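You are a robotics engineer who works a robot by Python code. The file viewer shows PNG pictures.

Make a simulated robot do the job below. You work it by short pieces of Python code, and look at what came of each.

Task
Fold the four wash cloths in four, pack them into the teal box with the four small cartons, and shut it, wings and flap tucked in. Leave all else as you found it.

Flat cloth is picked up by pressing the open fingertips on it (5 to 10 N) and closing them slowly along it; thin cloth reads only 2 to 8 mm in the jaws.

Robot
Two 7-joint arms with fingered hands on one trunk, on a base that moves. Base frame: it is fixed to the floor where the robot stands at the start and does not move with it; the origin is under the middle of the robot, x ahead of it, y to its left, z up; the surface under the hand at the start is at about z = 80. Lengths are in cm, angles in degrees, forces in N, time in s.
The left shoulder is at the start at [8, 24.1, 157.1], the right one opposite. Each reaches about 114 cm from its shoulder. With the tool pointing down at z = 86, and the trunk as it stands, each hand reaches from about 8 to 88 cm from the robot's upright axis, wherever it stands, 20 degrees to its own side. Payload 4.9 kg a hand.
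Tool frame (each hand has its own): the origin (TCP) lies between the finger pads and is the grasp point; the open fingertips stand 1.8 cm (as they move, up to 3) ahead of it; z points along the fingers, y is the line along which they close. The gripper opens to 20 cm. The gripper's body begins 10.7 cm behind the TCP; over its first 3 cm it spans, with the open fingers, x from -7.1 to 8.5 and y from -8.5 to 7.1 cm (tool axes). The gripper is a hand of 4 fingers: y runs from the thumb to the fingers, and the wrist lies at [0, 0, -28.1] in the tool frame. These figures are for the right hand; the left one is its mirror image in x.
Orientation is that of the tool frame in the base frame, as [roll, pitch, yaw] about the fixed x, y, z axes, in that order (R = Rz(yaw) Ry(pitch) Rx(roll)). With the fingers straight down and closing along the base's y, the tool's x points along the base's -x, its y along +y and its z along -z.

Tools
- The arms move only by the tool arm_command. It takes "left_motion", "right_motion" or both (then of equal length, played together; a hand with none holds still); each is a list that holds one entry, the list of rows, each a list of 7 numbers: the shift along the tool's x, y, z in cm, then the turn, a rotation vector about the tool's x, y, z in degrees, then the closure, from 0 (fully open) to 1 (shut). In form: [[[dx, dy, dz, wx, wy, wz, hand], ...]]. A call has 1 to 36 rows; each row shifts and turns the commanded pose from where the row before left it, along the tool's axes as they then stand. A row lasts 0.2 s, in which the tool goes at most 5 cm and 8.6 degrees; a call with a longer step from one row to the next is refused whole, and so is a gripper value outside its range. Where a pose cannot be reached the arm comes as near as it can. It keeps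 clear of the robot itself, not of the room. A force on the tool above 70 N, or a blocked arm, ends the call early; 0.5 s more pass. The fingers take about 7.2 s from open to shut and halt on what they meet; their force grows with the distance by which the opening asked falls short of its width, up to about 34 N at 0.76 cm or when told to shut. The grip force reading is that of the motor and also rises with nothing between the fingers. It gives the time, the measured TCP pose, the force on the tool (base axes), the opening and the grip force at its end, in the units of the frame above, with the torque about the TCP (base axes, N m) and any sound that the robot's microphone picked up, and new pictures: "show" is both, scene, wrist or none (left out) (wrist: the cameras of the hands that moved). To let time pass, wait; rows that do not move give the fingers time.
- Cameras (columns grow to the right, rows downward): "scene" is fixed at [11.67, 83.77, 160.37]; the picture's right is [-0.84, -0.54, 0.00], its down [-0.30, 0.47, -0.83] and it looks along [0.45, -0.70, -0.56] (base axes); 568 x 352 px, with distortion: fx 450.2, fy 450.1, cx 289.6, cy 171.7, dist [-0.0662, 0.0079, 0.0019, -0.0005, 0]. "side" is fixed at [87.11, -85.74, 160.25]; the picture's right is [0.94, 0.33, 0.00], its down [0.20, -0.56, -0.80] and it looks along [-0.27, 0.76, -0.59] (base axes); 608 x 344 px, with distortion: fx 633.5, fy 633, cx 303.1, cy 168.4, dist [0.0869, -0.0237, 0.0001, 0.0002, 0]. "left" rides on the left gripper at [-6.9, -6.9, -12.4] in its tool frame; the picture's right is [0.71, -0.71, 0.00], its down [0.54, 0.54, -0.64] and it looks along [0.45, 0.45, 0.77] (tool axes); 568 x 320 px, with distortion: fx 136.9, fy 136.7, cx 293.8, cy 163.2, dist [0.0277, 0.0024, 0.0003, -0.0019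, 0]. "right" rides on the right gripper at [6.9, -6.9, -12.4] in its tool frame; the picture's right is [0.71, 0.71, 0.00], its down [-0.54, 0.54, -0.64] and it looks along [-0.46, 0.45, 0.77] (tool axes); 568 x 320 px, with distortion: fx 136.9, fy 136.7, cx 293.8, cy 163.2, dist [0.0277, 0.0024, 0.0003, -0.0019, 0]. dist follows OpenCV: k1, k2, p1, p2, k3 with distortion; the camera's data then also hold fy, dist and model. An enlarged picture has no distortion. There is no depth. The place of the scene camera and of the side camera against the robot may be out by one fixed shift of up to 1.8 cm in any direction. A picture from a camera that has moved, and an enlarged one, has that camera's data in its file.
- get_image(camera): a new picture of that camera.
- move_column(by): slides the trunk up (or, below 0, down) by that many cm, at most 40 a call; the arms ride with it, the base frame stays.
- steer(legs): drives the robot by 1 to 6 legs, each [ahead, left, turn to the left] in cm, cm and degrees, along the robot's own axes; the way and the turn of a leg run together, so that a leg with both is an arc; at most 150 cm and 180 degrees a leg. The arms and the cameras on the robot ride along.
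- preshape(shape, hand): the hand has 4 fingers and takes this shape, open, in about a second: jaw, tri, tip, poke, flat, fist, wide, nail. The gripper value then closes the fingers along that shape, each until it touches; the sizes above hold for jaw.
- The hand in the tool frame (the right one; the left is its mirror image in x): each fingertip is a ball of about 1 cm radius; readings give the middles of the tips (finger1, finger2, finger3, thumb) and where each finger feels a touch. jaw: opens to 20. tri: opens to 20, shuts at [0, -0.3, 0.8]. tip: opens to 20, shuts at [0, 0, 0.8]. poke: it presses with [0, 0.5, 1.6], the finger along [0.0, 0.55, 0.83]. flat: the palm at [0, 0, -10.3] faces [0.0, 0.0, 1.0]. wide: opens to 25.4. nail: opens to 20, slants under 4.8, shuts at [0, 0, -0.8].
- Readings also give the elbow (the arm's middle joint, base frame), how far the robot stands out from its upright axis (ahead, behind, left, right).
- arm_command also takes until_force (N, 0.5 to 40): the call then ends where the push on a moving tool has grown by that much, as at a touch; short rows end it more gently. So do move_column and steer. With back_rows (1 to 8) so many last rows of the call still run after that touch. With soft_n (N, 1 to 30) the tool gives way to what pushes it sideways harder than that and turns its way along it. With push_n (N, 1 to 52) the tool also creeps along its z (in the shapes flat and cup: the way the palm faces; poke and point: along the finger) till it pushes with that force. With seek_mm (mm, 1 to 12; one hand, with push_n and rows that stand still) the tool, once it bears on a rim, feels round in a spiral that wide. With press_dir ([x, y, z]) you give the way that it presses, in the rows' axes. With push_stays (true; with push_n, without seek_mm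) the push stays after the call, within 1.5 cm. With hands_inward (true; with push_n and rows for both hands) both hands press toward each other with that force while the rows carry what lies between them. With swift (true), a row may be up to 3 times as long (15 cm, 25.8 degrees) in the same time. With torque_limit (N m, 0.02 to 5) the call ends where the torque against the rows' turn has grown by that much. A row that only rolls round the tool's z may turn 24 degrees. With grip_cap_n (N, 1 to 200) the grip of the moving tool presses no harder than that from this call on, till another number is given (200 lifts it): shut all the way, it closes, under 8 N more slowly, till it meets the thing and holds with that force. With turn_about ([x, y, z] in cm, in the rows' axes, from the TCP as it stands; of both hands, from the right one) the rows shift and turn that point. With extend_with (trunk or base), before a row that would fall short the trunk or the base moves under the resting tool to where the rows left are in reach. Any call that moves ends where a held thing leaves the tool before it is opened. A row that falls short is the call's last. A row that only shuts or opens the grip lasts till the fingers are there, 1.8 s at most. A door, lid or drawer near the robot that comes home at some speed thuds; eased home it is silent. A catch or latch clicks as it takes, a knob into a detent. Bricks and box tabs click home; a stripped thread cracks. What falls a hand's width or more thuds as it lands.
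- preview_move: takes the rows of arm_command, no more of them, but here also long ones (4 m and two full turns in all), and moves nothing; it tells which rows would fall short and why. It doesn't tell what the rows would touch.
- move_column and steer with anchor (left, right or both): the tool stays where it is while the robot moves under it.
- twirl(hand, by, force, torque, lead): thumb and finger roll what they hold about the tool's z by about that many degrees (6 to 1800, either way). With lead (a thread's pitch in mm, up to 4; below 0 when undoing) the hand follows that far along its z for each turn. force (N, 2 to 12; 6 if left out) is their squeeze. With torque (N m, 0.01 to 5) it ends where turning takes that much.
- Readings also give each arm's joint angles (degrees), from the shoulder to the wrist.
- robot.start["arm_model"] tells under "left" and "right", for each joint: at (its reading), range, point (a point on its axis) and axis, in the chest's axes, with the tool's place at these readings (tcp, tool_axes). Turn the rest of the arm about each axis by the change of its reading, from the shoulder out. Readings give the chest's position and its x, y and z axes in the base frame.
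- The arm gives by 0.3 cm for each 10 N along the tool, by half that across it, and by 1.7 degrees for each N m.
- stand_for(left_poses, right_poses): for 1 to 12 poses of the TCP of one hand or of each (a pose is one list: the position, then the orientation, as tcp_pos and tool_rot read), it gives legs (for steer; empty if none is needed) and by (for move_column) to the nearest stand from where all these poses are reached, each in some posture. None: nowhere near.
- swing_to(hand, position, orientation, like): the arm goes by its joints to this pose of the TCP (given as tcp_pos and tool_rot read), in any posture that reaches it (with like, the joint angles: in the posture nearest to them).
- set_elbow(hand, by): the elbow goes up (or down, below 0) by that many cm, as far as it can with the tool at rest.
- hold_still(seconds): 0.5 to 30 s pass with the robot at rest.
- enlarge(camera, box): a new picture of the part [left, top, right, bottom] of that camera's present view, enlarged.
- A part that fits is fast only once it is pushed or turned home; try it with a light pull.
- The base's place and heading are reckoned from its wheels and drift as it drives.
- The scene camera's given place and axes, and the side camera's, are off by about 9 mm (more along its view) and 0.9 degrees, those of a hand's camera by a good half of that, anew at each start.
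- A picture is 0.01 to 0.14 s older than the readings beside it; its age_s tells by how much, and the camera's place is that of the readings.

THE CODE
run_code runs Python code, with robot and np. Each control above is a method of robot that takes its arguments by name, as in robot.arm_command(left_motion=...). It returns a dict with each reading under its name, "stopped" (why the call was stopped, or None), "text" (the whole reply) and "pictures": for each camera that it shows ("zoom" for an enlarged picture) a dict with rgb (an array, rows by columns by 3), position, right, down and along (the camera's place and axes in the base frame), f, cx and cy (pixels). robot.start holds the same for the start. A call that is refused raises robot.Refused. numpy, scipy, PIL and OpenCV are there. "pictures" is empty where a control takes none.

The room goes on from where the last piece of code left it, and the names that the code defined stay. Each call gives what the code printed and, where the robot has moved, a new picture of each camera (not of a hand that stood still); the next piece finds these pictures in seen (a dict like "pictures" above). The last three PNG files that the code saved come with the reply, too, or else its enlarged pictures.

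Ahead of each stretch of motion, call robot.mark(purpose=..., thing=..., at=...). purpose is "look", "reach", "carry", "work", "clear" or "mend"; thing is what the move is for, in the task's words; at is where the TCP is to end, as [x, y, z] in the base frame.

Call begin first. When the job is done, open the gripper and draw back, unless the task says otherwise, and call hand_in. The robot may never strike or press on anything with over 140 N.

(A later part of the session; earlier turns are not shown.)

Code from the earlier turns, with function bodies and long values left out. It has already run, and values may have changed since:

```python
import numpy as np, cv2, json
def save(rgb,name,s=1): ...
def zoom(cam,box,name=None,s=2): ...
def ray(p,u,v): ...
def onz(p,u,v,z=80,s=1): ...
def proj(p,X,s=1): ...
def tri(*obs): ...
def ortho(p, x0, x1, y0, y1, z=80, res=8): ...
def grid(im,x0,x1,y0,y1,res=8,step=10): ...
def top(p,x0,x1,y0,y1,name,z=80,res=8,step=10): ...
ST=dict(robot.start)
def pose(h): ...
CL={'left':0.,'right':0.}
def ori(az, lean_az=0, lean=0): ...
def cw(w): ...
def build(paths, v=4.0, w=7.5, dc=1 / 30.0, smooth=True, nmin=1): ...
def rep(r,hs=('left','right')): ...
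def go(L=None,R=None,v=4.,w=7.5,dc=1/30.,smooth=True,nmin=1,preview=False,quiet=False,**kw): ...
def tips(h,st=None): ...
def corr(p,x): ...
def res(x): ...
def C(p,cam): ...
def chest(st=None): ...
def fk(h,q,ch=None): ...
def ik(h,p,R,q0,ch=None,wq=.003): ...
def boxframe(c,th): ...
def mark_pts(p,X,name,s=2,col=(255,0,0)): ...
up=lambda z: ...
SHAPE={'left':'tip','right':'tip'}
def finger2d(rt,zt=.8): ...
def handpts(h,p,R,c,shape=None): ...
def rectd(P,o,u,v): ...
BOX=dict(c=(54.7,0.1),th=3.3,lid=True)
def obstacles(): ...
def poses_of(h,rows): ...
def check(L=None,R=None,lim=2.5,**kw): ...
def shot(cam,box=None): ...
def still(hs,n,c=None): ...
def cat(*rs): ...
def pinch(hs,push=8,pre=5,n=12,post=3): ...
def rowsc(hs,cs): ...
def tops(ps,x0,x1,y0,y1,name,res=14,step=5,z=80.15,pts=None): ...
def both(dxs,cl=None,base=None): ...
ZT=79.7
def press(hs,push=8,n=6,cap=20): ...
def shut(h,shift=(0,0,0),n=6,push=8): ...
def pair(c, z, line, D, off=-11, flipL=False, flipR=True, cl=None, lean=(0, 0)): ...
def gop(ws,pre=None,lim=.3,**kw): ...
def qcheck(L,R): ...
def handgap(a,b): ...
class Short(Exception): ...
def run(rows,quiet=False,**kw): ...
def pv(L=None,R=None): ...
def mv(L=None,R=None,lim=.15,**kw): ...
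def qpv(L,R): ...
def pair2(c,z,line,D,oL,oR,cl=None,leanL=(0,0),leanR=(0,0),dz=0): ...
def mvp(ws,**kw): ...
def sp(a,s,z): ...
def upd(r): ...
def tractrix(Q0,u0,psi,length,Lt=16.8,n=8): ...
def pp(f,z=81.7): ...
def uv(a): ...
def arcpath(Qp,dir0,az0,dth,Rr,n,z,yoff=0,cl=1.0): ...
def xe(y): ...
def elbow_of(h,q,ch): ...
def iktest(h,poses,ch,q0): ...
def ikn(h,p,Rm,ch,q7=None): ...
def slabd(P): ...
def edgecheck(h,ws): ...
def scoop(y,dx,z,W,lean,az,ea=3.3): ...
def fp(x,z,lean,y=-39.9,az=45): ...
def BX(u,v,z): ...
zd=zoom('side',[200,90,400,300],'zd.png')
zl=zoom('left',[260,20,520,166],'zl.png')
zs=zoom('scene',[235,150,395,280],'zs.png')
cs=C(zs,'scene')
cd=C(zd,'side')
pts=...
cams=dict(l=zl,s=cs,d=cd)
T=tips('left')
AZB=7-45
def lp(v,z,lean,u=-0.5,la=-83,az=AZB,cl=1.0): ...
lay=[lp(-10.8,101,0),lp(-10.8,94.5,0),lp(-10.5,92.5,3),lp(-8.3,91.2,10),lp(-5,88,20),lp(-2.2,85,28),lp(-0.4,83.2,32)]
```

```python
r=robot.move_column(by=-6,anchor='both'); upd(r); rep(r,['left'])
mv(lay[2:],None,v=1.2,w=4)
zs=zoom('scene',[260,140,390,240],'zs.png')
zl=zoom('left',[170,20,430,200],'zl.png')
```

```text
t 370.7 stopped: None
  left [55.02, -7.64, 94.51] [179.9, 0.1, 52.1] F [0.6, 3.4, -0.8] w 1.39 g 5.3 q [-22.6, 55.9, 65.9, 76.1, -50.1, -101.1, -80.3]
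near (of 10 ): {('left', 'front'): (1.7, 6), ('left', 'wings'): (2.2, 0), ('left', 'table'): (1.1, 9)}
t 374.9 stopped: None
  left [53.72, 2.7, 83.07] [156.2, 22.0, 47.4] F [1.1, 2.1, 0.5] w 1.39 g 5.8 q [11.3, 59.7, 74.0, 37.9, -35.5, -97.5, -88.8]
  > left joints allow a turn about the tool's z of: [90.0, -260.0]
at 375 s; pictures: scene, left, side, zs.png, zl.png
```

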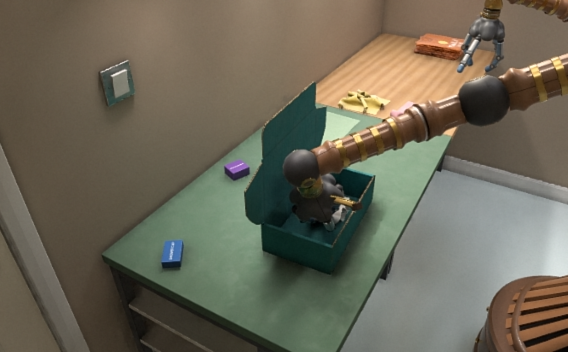

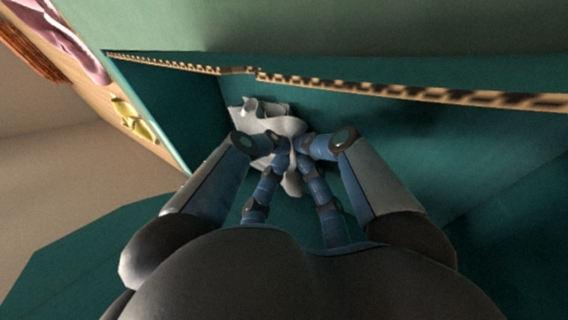

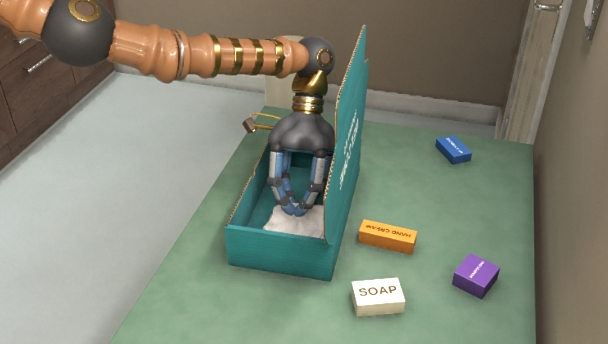

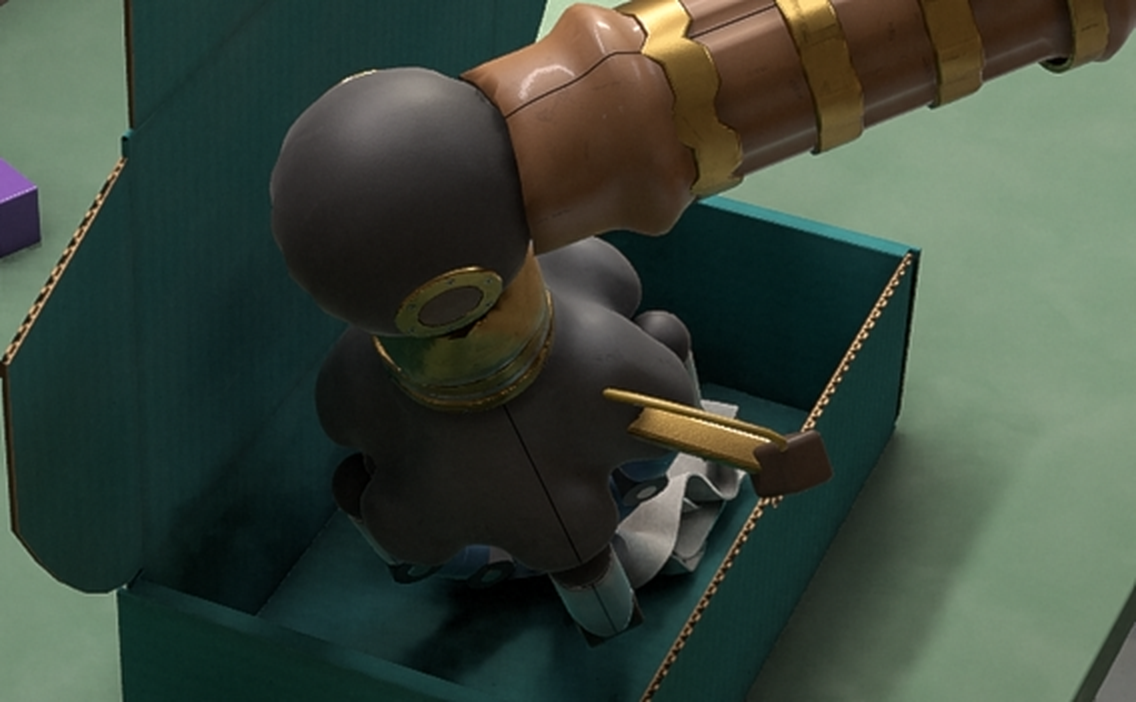

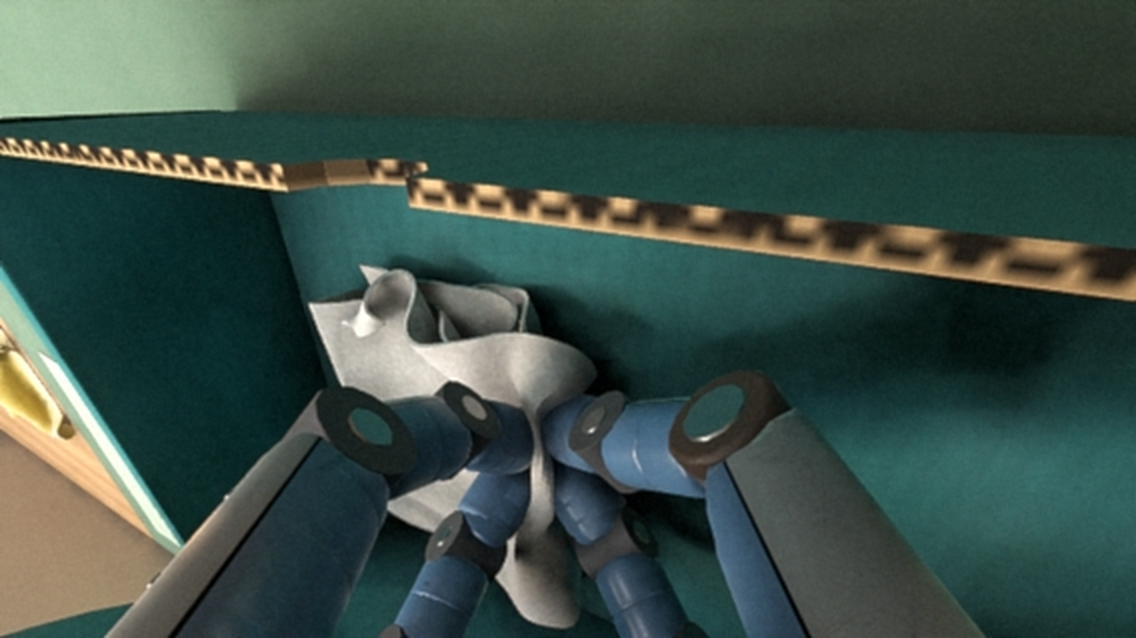

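```python
robot.mark(purpose='clear',thing='white wash cloth',at=list(BX(-1,0,97)))
r=go([lp(-0.3,83.6,32,cl=cw(4.5))],None,v=1.0)
r=run(rowsc(['left'],[cw(4.5)]))
c=cw(4.5)
L=[lp(2.2,84.0,28,cl=c),lp(3,87,18,cl=c),lp(1.5,93,5,u=-1,cl=c),lp(-2,97,0,u=-1.5,cl=c)]
mv(L,None,v=2,w=6)
pl=shot('left')
tops([pl],40,70,-18,18,'tops_now.png',18,z=ZT+1)
zs=zoom('scene',[290,150,385,225],'zs.png')
zl=zoom('left',[150,20,400,180],'zl.png')
```

```text
t 377.6 stopped: None
  left [53.77, 2.87, 83.55] [156.2, 22.1, 47.4] F [0.9, -0.3, -1.5] w 4.56 g 0.1 q [11.2, 60.0, 73.8, 38.3, -35.5, -98.0, -88.8]
  > left joints allow a turn about the tool's z of: [90.0, -260.0]
t 377.9 stopped: None
  left [53.77, 2.87, 83.55] [156.2, 22.1, 47.4] F [1.0, -0.3, -1.7] w 4.56 g 0.0 q [11.2, 60.0, 73.8, 38.3, -35.5, -98.0, -88.8]
  > left joints allow a turn about the tool's z of: [90.0, -260.0]
near (of 11 ): {('left', 'front'): (1.2, 0), ('left', 'back'): (2.2, 0), ('left', 'lid'): (2.2, 0), ('left', 'wings'): (1.7, 0), ('left', 'table'): (0.8, 0)}
t 381.0 stopped: None
  left [52.92, 1.09, 97.02] [-179.9, 0.0, 51.9] F [0.4, 3.7, 0.7] w 4.56 g 0.0 q [-14.6, 56.8, 63.3, 77.0, -50.2, -103.9, -87.8]
  > left joints allow a turn about the tool's z of: [100.0, -270.0]
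at 381 s; pictures: scene, left, side, tops_now.png, zs.png, zl.png
```

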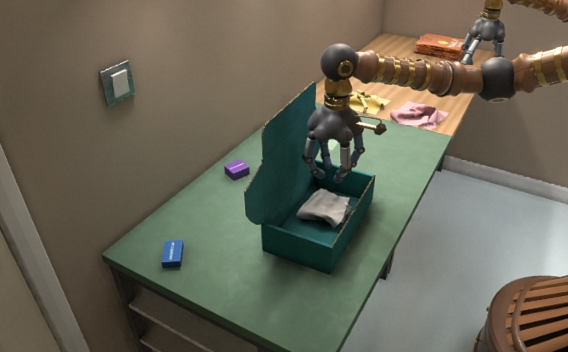

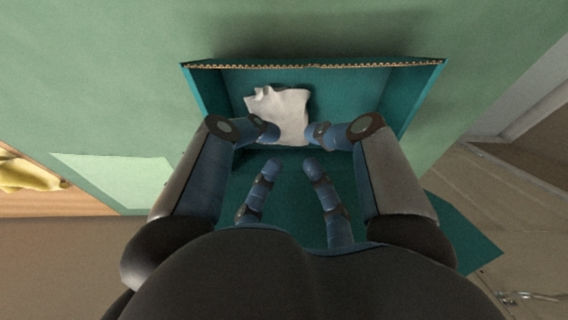

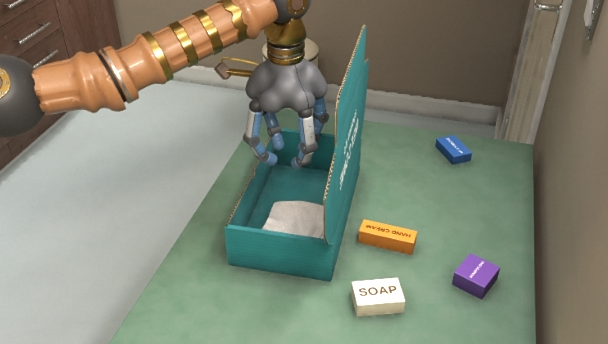

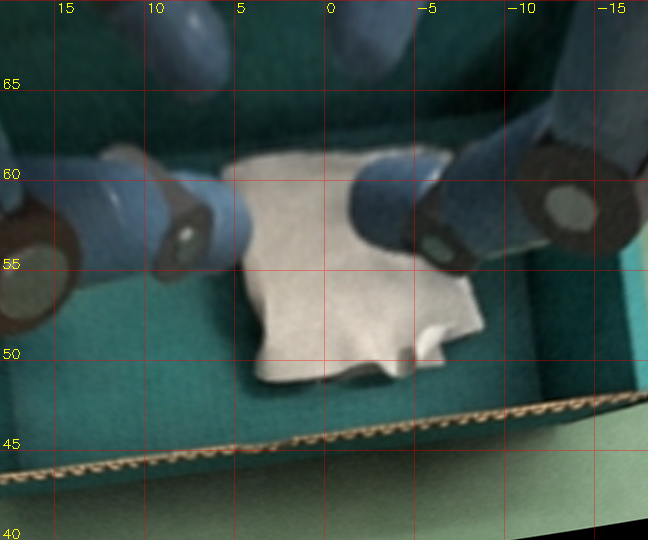

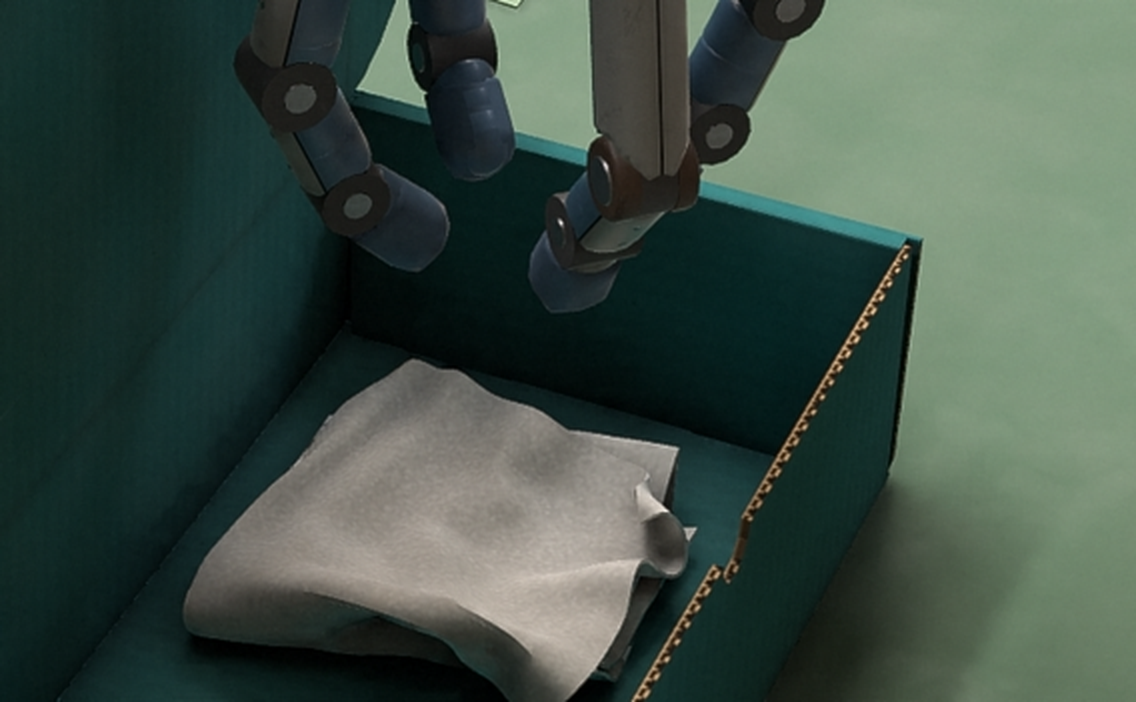

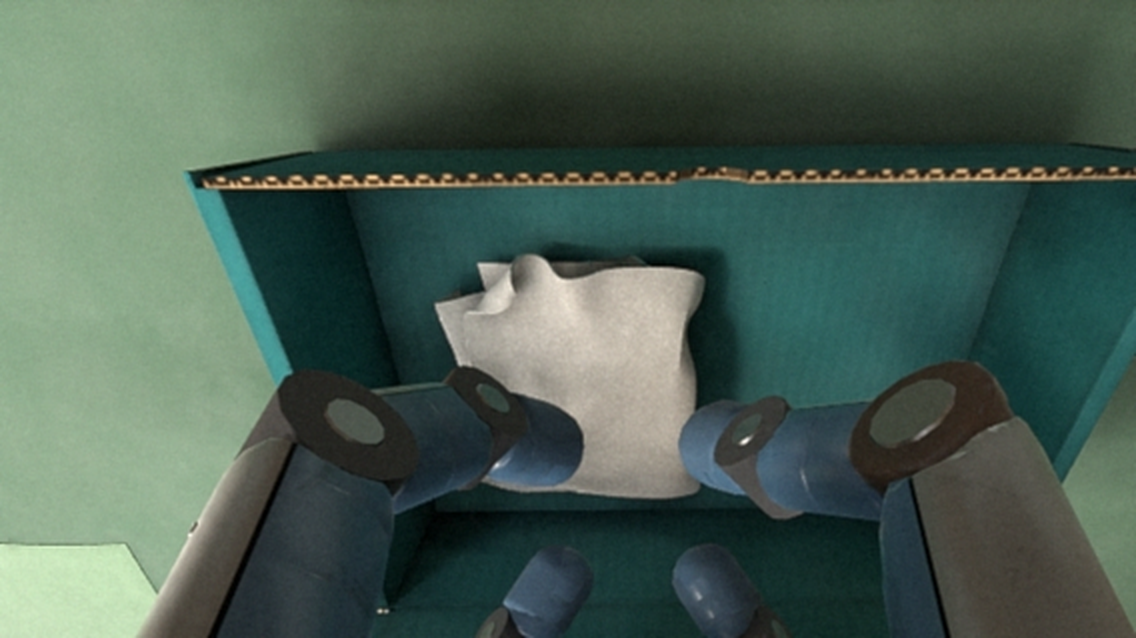

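```python
from scipy.spatial.transform import Rotation as Rot
def hori(h,fwd,lean,splay,azoff):
    s=1 if h=='left' else -1
    R0=ori(azoff*s)
    return Rot.from_euler('z',fwd,degrees=True)*Rot.from_euler('y',-lean,degrees=True)*Rot.from_euler('x',-splay*s,degrees=True)*R0
print(np.round(hori('left',0,30,15,-45).as_matrix()[:,2],2), np.round(ori(-45,0,30).as_matrix()-hori('left',0,30,0,-45).as_matrix(),3).max())
AZO=-45
def two(c,z,fwd,lean,D=18,sL=15,sR=15,cl=1.0,dz=0):
    c=np.array(c,float); n=uv(fwd+90)
    return ((np.array([*(c+n*D/2),z+dz]),hori('left',fwd,lean,sL,AZO),cl),(np.array([*(c-n*D/2),z-dz]),hori('right',fwd,lean,sR,AZO),cl))
def seq2(ws): return [w[0] for w in ws],[w[1] for w in ws]
def plan(sL,sR):
    return [two((30,-43),95,3,50,22,sL,sR,.5),two((36,-43),82.5,3,68,18,sL,sR),two((40,-43),96,3,35,18,sL,sR),two((44,-44),104,-20,15,18,sL,sR),two((46,-46),104,-55,5,18,sL,sR),two((45.5,-46),102,-87,0,18,sL,sR),two((45,-34),92,-87,10,18,sL,sR),two((45.3,-40),88,-87,-10,18,sL,sR),two((45.5,-44),84,-87,-26,18,sL,sR)]
for chz in (141,147,155):
  print('chest',chz)
  ch=(np.array([-22,-46.3,chz]),np.eye(3))
  for w in plan(12,25):
    o=[ikn(h,x[0],x[1],ch) for h,x in zip(('left','right'),w)]
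    print('  ',np.round(o[0][0]),round(float(o[0][1]),1),'|',np.round(o[1][0]),round(float(o[1][1]),1))
  break
```

```text
[ 0.48 -0.26 -0.84] 0.0
chest 141
   [ -4. -26.  -6. 141.   1. -64. -39.] 0.0 | [ -1. -22.  -5. 136.  24. -66. -55.] 0.0
   [ -5. -26.  -7. 113.  -7. -19. -36.] 0.0 | [-62. -28.  30. 109.  -1. -15. -20.] 0.0
   [ -5.  -1.  -6. 129.   4. -92. -34.] 0.0 | [ -2.   1.  -6. 123.  22. -88. -41.] 0.0
   [  22.   34.  -36.  106.   37. -115.  -33.] 0.0 | [  -3.   17.   -9.  124.   18. -113.   -5.] 0.0
   [  12.   53.  -40.   75.   49. -115.  -62.] 0.0 | [  19.   20.  -43.  127.   15. -115.   44.] 0.0
   [   2.   60.  -43.   58.   46. -115.  -94.] 0.0 | [ -47.   15.   18.  124.  -17. -115.   60.] 0.0
   [   2.   44.  -13.   63.   23. -115. -118.] 0.0 | [ -27.   19.  -23.  103.  -18. -108.   82.] 0.0
   [  -8.   50.  -20.   46.   12. -110. -109.] 0.0 | [-16.   5. -17. 113.  -3. -92.  77.] 0.0
   [ -22.   63.  -14.   11.   -3.  -95. -103.] 1.6 | [ -5.  -3. -14. 113.  15. -79.  68.] 0.0
at 381 s; pictures: none, as the robot has not moved
```

```python
robot.mark(purpose='reach',thing='green wash cloth',at=[79,-43,87])
r=robot.preshape(shape='jaw',hand='right'); upd(r); SHAPE['right']='jaw'; CL['right']=0
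pR,RR=pose('right'); print(pR, RR.as_euler('xyz',degrees=True), ST['right_joint angles'])
L=[(np.array([48,-10,99]),ori(-40,3,8),cw(8)),(np.array([50,-27,96]),ori(-42,3,28),cw(13)),(np.array([60,-42,89]),ori(-42,3,45),cw(18))]
R=[(np.array([36,-85,98]),ori(125,3,10),cw(17)),(np.array([31,-78,94]),ori(85,3,28),cw(14)),(np.array([24,-72,88]),ori(48,3,45),cw(11))]
print(check(L,R),pv(L,R))
```

```text
[ 39.43 -89.07  99.05] [-179.7    0.  -104.8] [72.5, 61.0, -83.9, 107.4, 63.0, -103.1, -134.8]
near (of 33 ): {('left', 'table'): (2.4, 32)}
['right hand would fall short: row 16 (row 16: joint 1, 3 at its end (1 is at the shoulder); short by 0.4 cm and 1.0 degrees; another posture of the arm reaches the last pose; with extend_with the robot looks for a place from which the rows are in reach)']
2.4 False
at 382 s; pictures: scene, right, side
```

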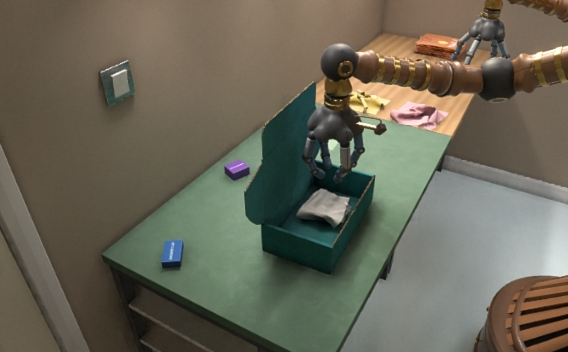

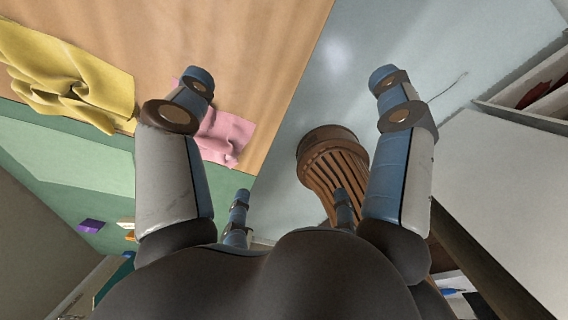

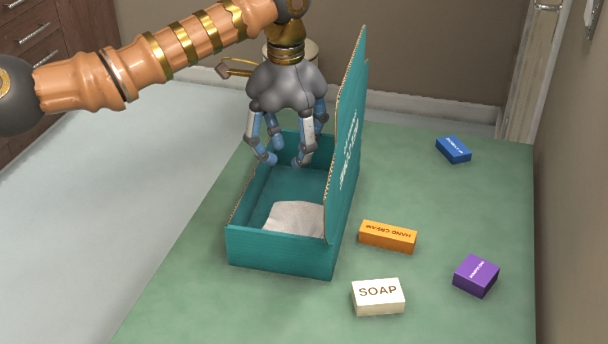

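```python
tgt=ori(48,3,45)
q,e,el=ikn('right',[24,-74,92],tgt,chest()); print(np.round(q),e,el)
r=robot.swing_to(hand='right',position=[24,-74,92],orientation=list(tgt.as_euler('xyz',degrees=True)),like=list(map(float,q))); upd(r); rep(r,['right'])
mv(L,None,v=4,w=8)
r=robot.steer(legs=[[8,0,0]]); upd(r); print(r['stopped'],r['robot x, y, heading'])
r=robot.move_column(by=6,anchor='both'); upd(r); rep(r,['left','right']); print(ST['chest position'])
pl=shot('left'); pr=shot('right')
tops([pl,pr],55,100,-65,-20,'tops_now.png',12,z=ZT)
```

```text
[ -8. -35.  13. 144.  11. -65. -48.] 0.0034793118539940206 [-36.11 -74.32 101.95]
t 389.2 stopped: None
  right [24.08, -73.89, 92.09] [144.6, 29.9, 128.3] F [-1.3, -0.6, 1.6] w 19.92 g 0.0 q [-7.1, -35.2, 13.2, 144.2, 11.1, -64.4, -48.8]
near (of 26 ): {('left', 'table'): (2.4, 25)}
t 394.1 stopped: None
  left [60.01, -42.2, 89.14] [144.6, -29.9, 58.1] F [3.7, 2.2, -0.4] w 17.78 g 0.0 q [-72.3, 44.0, 84.3, 90.3, -33.6, -50.0, -59.2]
  > left joints allow a turn about the tool's z of: [140.0, -350.0]
None [-14.54, -46.11, 0.3]
t 397.4 stopped: None
  left [67.78, -42.07, 89.02] [144.6, -29.9, 58.1] F [4.9, 2.9, -1.4] w 17.92 g 0.0 q [-71.4, 41.5, 85.8, 83.6, -32.4, -43.5, -57.4]
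  right [31.85, -73.87, 91.93] [144.5, 29.8, 128.3] F [-2.1, -1.3, 2.8] w 19.92 g 0.1 q [-7.0, -36.7, 11.6, 136.4, 10.4, -55.2, -49.5]
[-14.28, -46.24, 146.85]
at 397 s; pictures: scene, right, left, side, tops_now.png
```

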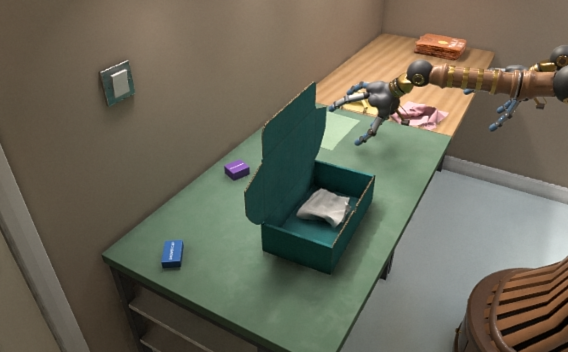

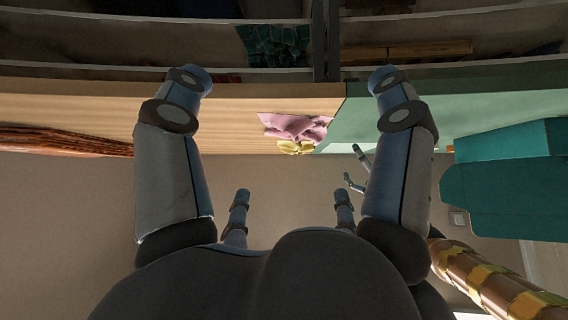

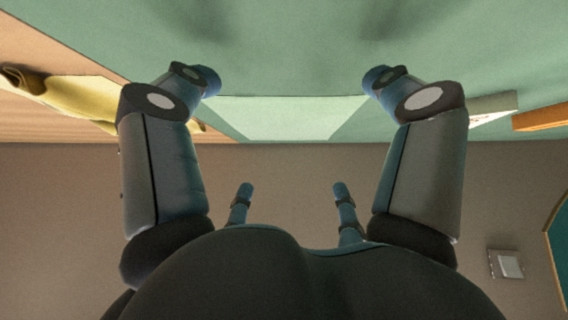

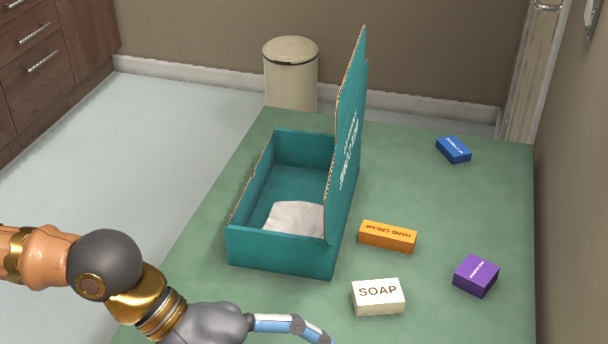

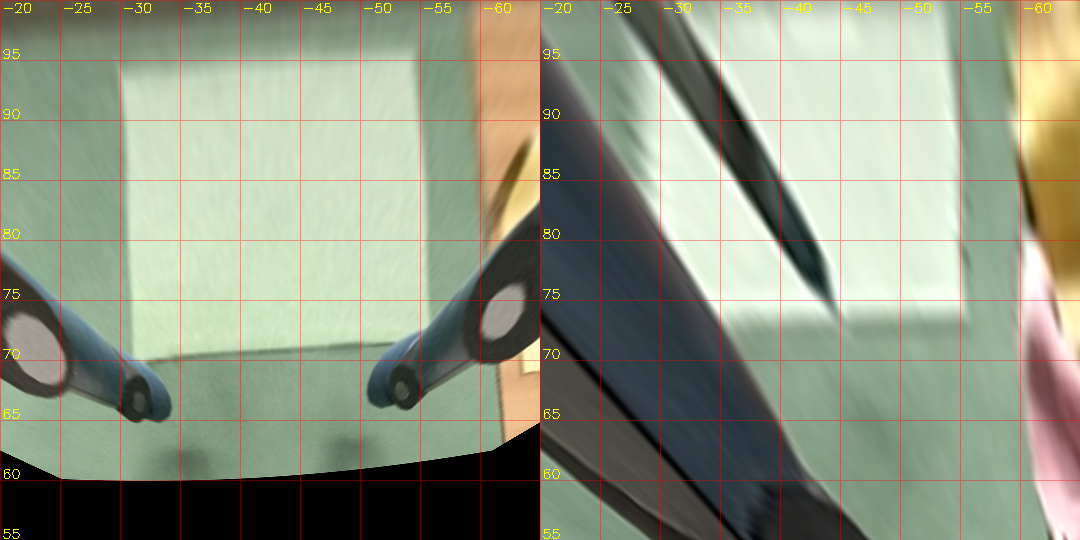

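```python
AZL=-45+3.3
L=[scoop(-45.2,35,83.3,18,45,AZL),scoop(-45.2,38.7,82.6,18,45,AZL)]
print(edgecheck('left',L)); 
mv(L,None,v=3)
f0=np.array(ST['left_ft_force'])
r=go([scoop(-45.2,38.7,80.95,18,45,AZL)],None,v=0.6)
print(np.round(tips('left'),2), np.array(ST['left_ft_force'])-f0)
```

```text
[(2.2, [73.1, -50.2, 83.3]), (1.5, [76.8, -50.0, 82.6])]
near (of 8 ): {('left', 'table'): (1.5, 7)}
t 399.0 stopped: None
  left [80.82, -42.81, 88.35] [144.6, -29.9, 58.1] F [4.1, 2.4, -2.8] w 17.92 g 0.1 q [-46.8, 52.4, 77.4, 52.7, -47.7, -31.5, -51.4]
  > left joints allow a turn about the tool's z of: [150.0, -360.0]
t 400.4 stopped: None
  left [80.81, -42.68, 86.79] [145.3, -29.8, 57.6] F [2.7, 2.6, 8.3] w 17.92 g 0.1 q [-44.8, 52.1, 76.7, 49.1, -49.8, -30.1, -49.3]
  > left_touch: [[-10.49, -0.44, 1.81], -, -, [-0.61, -10.69, 1.72]]
  > left joints allow a turn about the tool's z of: [150.0, -360.0]
[[ 76.93 -49.92  81.28]
 [ 86.8  -49.43  91.18]
 [ 86.01 -35.34  91.17]
 [ 76.06 -35.95  81.33]] [-1.4  0.2 11.1]
at 400 s; pictures: scene, left, side
```

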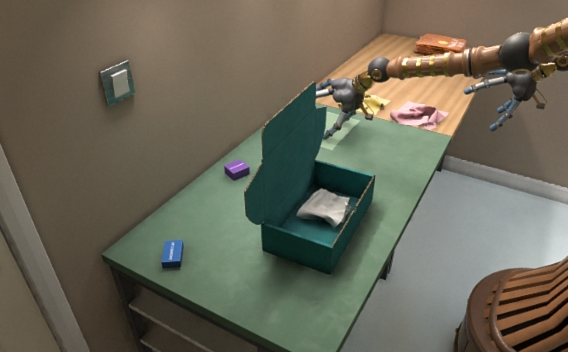

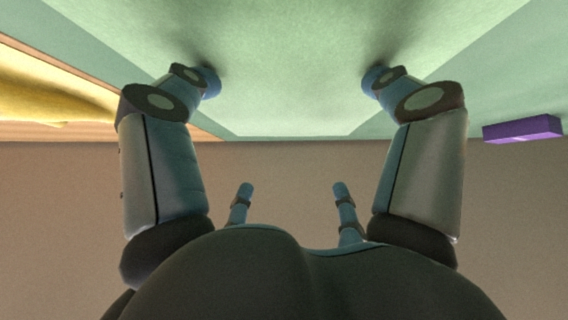

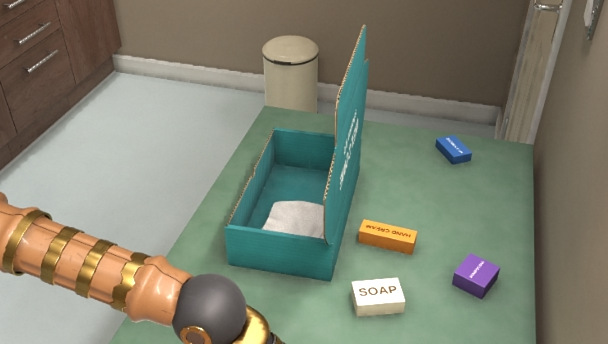

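```python
robot.mark(purpose='work',thing='green wash cloth',at=[43,-43,87])
r=go([scoop(-45.1,37.5,81.15,18,45,AZL),scoop(-44.5,26.5,81.15,18,45,AZL)],None,v=1.5)
print(np.round(tips('left'),2)[[0,3]])
zs=zoom('scene',[310,95,440,175],'zs.png')
```

```text
t 402.9 stopped: None
  left [68.81, -42.79, 86.84] [144.3, -30.4, 58.0] F [10.4, 2.2, 10.9] w 17.99 g 0.1 q [-68.9, 40.7, 84.1, 78.2, -33.5, -39.6, -55.0]
  > left_touch: [[-10.53, -0.48, 1.8], -, -, [-0.58, -10.6, 1.66]]
  > left joints allow a turn about the tool's z of: [150.0, -350.0]
[[ 65.02 -50.02  81.25]
 [ 64.17 -36.04  81.3 ]]
at 403 s; pictures: scene, left, side, zs.png
```

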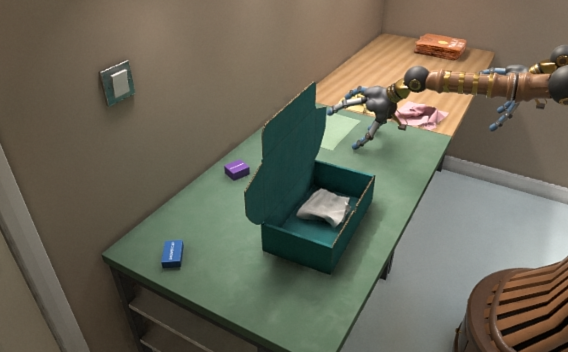

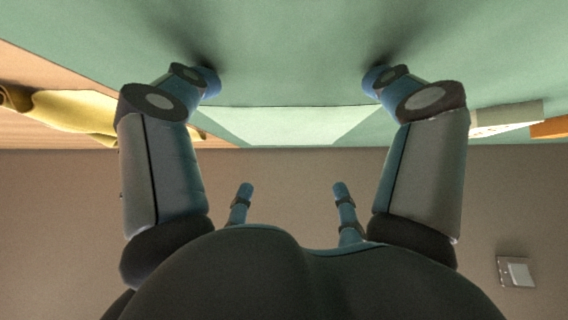

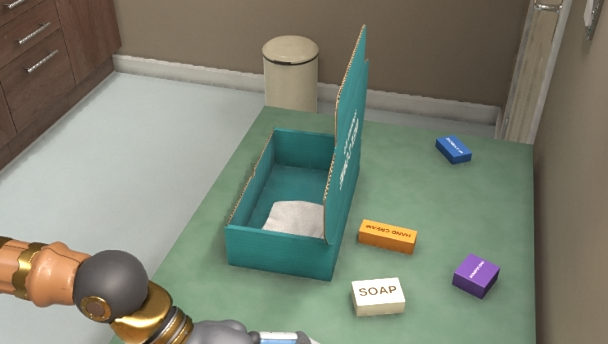

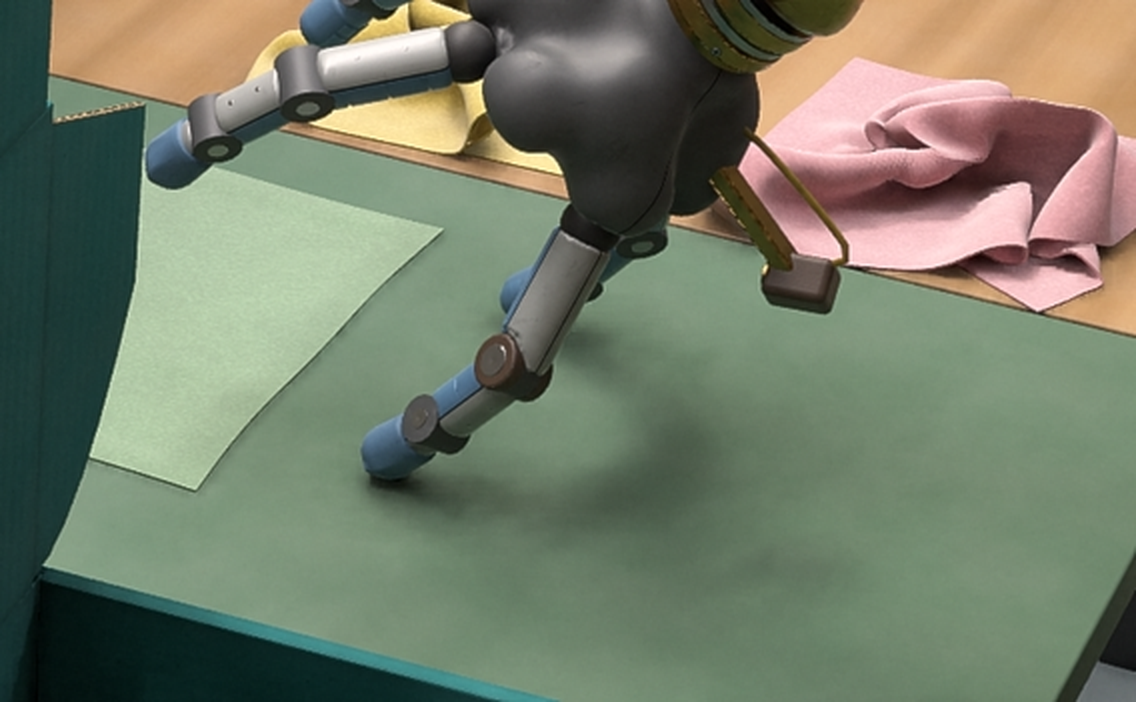

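```python
robot.mark(purpose='mend',thing='green wash cloth',at=[83.5,-42.6,82])
c18=cw(18)
L=[(np.array([68,-42.8,88.5]),ori(AZL,3.3,35),c18),(np.array([66,-42.7,85.5]),ori(AZL,3.3,3),c18)]
mv(L,None,v=3,w=8)
r=robot.steer(legs=[[17,0,0]]); upd(r); print(r['stopped'],r['robot x, y, heading']); rep(r,['left'])
pl=shot('left')
tops([pl],55,100,-65,-20,'tops_now.png',14,z=ZT)
print(np.round(tips('left'),2))
```

```text
near (of 12 ): {('left', 'table'): (0.6, 0)}
t 405.3 stopped: None
  left [65.83, -42.63, 84.98] [177.9, -1.9, 48.9] F [-0.8, -1.0, -0.8] w 18.16 g 0.1 q [-43.3, 58.5, 80.0, 51.0, -58.8, -74.7, -50.0]
  > left joints allow a turn about the tool's z of: [130.0, -220.0]
None [2.42, -45.99, 0.3]
t 407.6 stopped: None
  left [82.86, -42.29, 84.98] [177.9, -1.9, 48.9] F [0.7, 1.3, -0.7] w 18.16 g 0.0 q [-43.4, 58.4, 80.1, 51.2, -58.7, -74.7, -50.2]
[[ 76.34 -49.81  83.82]
 [ 90.43 -48.85  84.56]
 [ 89.45 -34.78  84.5 ]
 [ 75.33 -35.69  83.8 ]]
at 408 s; pictures: scene, right, left, side, tops_now.png
```

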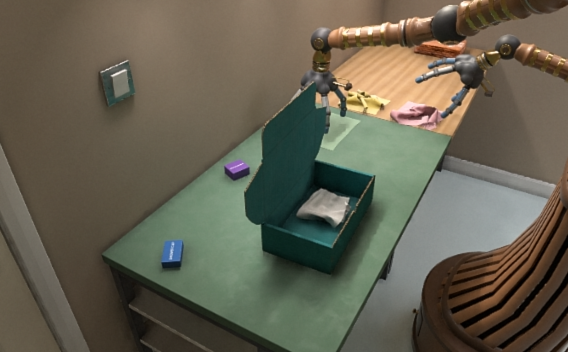

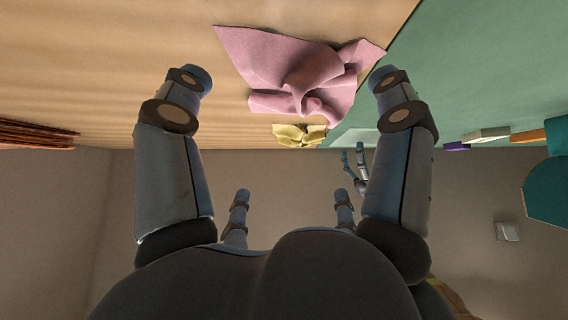

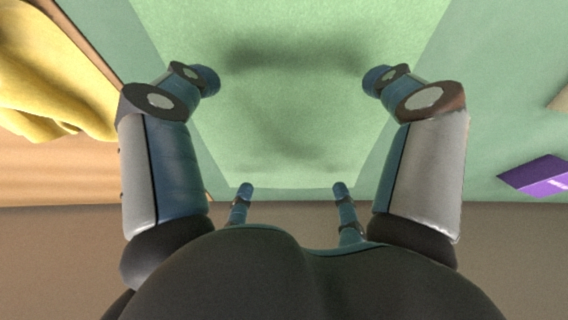

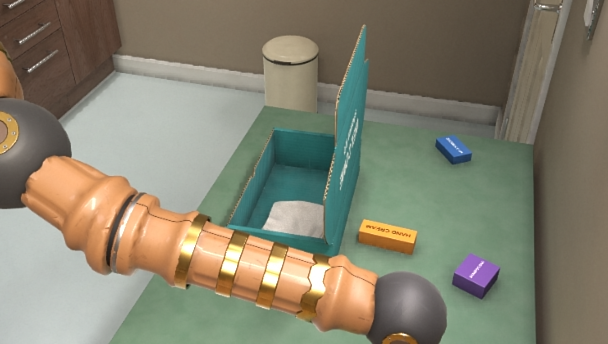

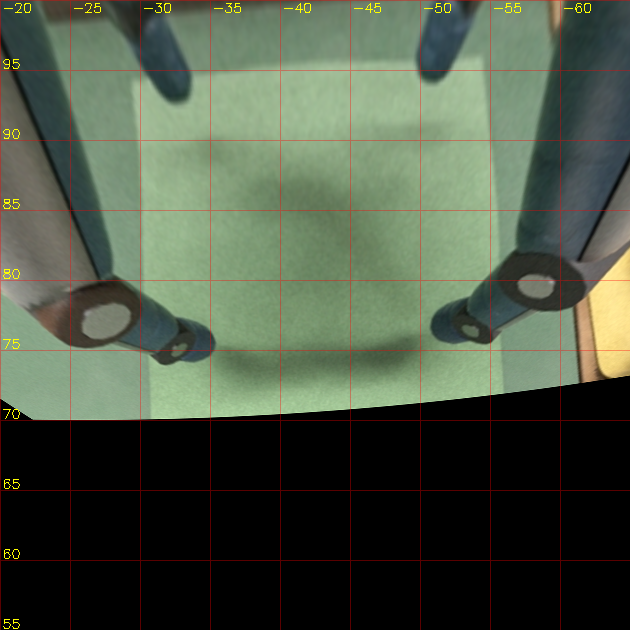

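```python
robot.mark(purpose='work',thing='green wash cloth',at=[45.7,-42.6,82.1])
RD=ori(AZL,3.3,2.5)
f0=np.array(ST['left_ft_force'])
mv([(np.array([82.8,-42.4,82.0]),RD,c18)],None,v=0.9,lim=-1)
print(np.round(tips('left'),2)[:,2], np.array(ST['left_ft_force'])-f0)
r=go([(np.array([75,-42.5,82.0]),RD,c18)],None,v=1.2)
print(np.round(tips('left'),2)[:,2])
zs=zoom('scene',[310,95,440,175],'zs.png')
```

```text
near (of 2 ): {('left', 'table'): (-0.2, 1)}
t 408.9 stopped: None
  left [82.74, -42.39, 82.15] [178.2, -1.6, 48.5] F [2.4, 2.7, 2.8] w 18.12 g 0.0 q [-40.7, 57.3, 79.1, 45.4, -58.6, -72.0, -48.0]
  > left joints allow a turn about the tool's z of: [130.0, -220.0]
[81.04 81.68 81.62 81.02] [1.7 1.4 3.5]
t 410.7 stopped: None
  left [75.14, -42.5, 82.13] [178.3, -1.7, 48.3] F [4.7, 1.3, 7.8] w 17.99 g 0.1 q [-55.9, 52.4, 85.1, 67.2, -52.7, -77.6, -55.4]
  > left_touch: [[-10.47, -0.73, 1.8], -, -, -]
  > left joints allow a turn about the tool's z of: [130.0, -230.0]
[81.05 81.64 81.62 81.02]
at 411 s; pictures: scene, left, side, zs.png
```

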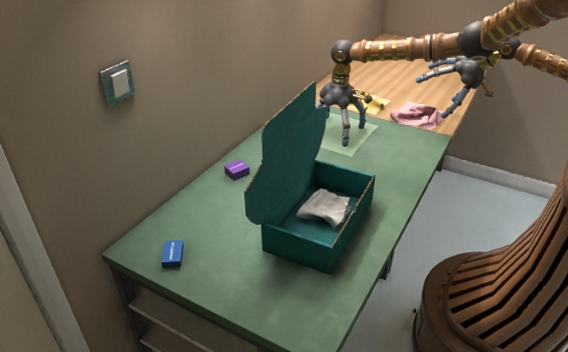

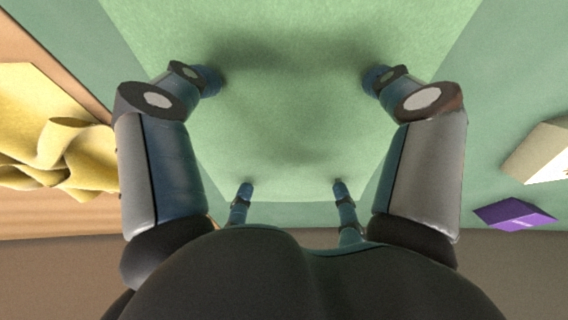

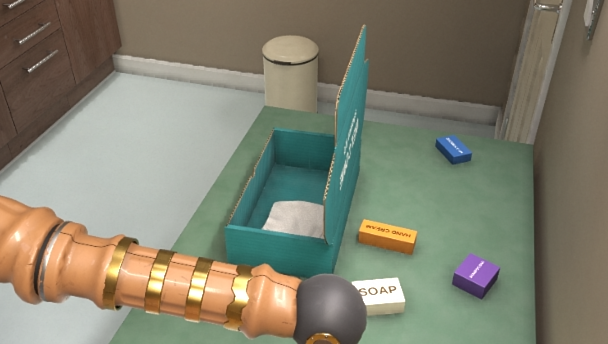

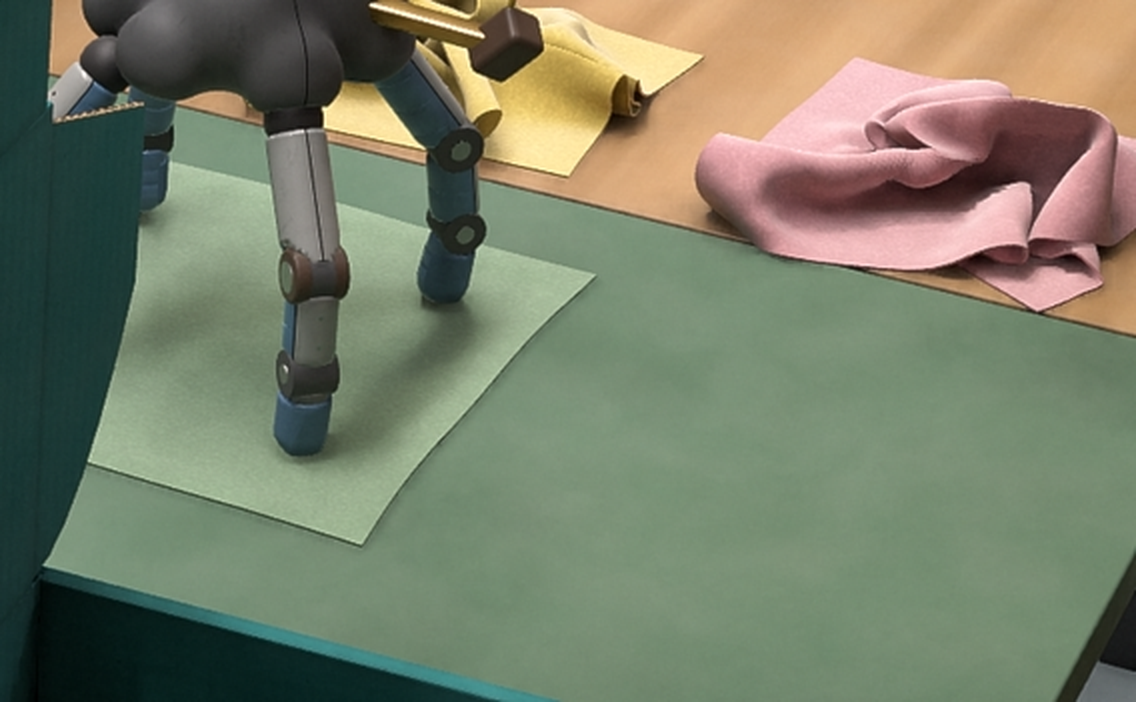

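```python
mv([(np.array([70,-42.6,82.07]),RD,c18),(np.array([45.6,-42.8,82.07]),RD,c18)],None,v=2.2,lim=-1)
print(np.round(tips('left'),2))
zs=zoom('scene',[340,115,470,195],'zs.png')
pl=shot('left')
tops([pl],28,68,-62,-22,'tops_now.png',14,z=ZT)
```

```text
near (of 16 ): {('left', 'table'): (-0.1, 1)}
t 414.2 stopped: None
  left [45.67, -42.73, 82.07] [178.3, -1.2, 48.5] F [8.0, 1.8, 8.3] w 18.05 g 0.0 q [-100.4, 56.6, 121.3, 112.9, -45.3, -77.6, -68.7]
  > left_touch: [[-10.6, -0.58, 1.77], -, -, -]
  > left joints allow a turn about the tool's z of: [110.0, -270.0]
[[ 39.09 -50.13  81.01]
 [ 53.19 -49.35  81.58]
 [ 52.3  -35.27  81.47]
 [ 38.17 -36.09  80.96]]
at 415 s; pictures: scene, left, side, zs.png, tops_now.png
```

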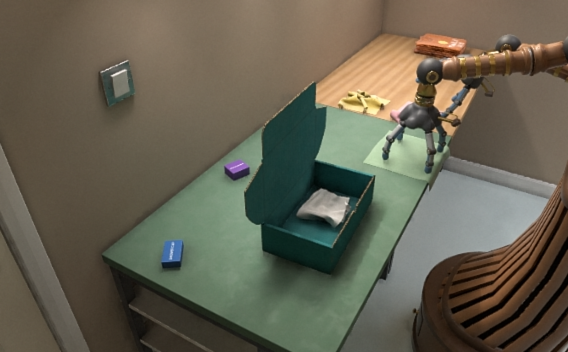

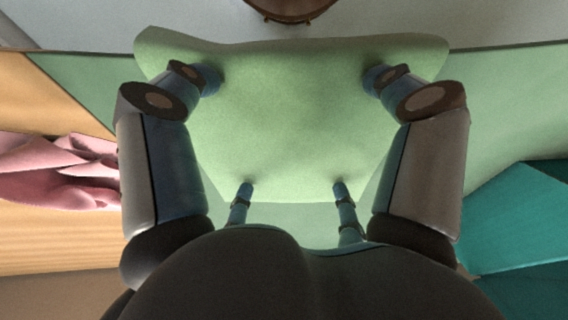

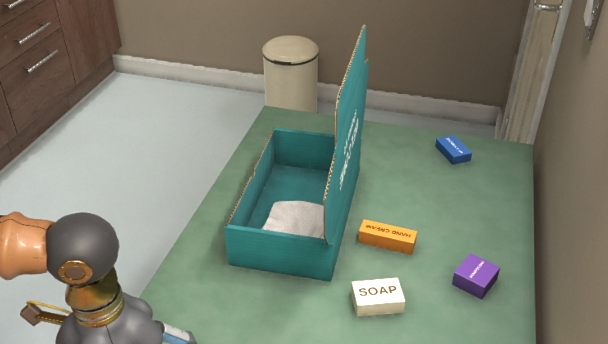

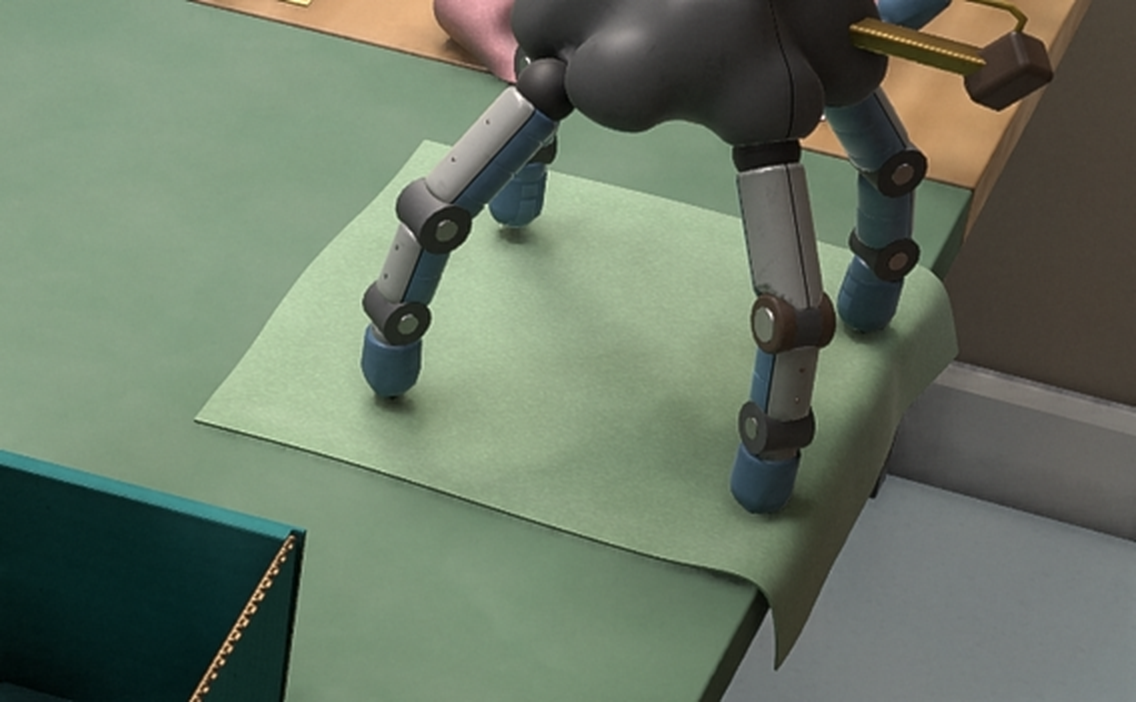

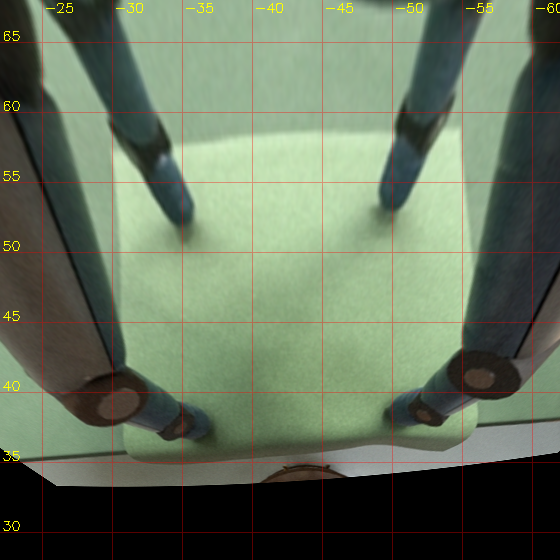

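```python
def scoop2(h,y,dx,z,W,lean,splay,cl=None,ea=3.3):
    Rm=hori(h,ea,lean,splay,AZO); M=Rm.as_matrix(); zt=M[:,2]
    u=(Rot.from_euler('z',ea,degrees=True)*Rot.from_euler('y',-lean,degrees=True)).apply([1,0,0])
    low=np.array([xe(y),y,z])+dx*np.array([*uv(ea),0])
    return (low+(W/2+1)*0.7071*u-0.8*zt,Rm,cw(W) if cl is None else cl)
YC=-43.4
robot.mark(purpose='reach',thing='green wash cloth',at=[33,-34.6,80])
r=go([(np.array([45.6,-42.5,88]),RD,cw(17)),(np.array([46,-38,93]),ori(AZL,3.3,14),cw(14))],None,v=3)
r=robot.steer(legs=[[-18,0,0]]); upd(r); print(r['stopped'],r['robot x, y, heading'])
wL=scoop2('left',YC+9.5,-9,84,9,58,8)
q,e,el=ikn('left',wL[0],wL[1],chest()); print(np.round(wL[0],1),np.round(q),e,el)
print(pose('left')[0])
```

```text
t 416.8 stopped: None
  left [45.56, -39.16, 91.5] [172.1, -8.5, 48.4] F [1.1, -0.4, -1.9] w 13.8 g 0.0 q [-103.7, 64.0, 121.9, 129.2, -43.9, -74.9, -78.8]
  > left hand out of reach, approached as far as the arm can: row 7 (row 7: the arm would meet the robot's body; short by 1.0 cm and 2.0 degrees)
  > left joints allow a turn about the tool's z of: [0.0, 0.0]
Traceback (most recent call last):
  File "code128", line 8, in <module>
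    r=go([(np.array([45.6,-42.5,88]),RD,cw(17)),(np.array([46,-38,93]),ori(AZL,3.3,14),cw(14))],None,v=3)
  File "code6", line 71, in go
    return run(rows,quiet,**kw)
  File "code59", line 8, in run
    raise Short('fell short')
Short: fell short
at 417 s; pictures: scene, left, side
```

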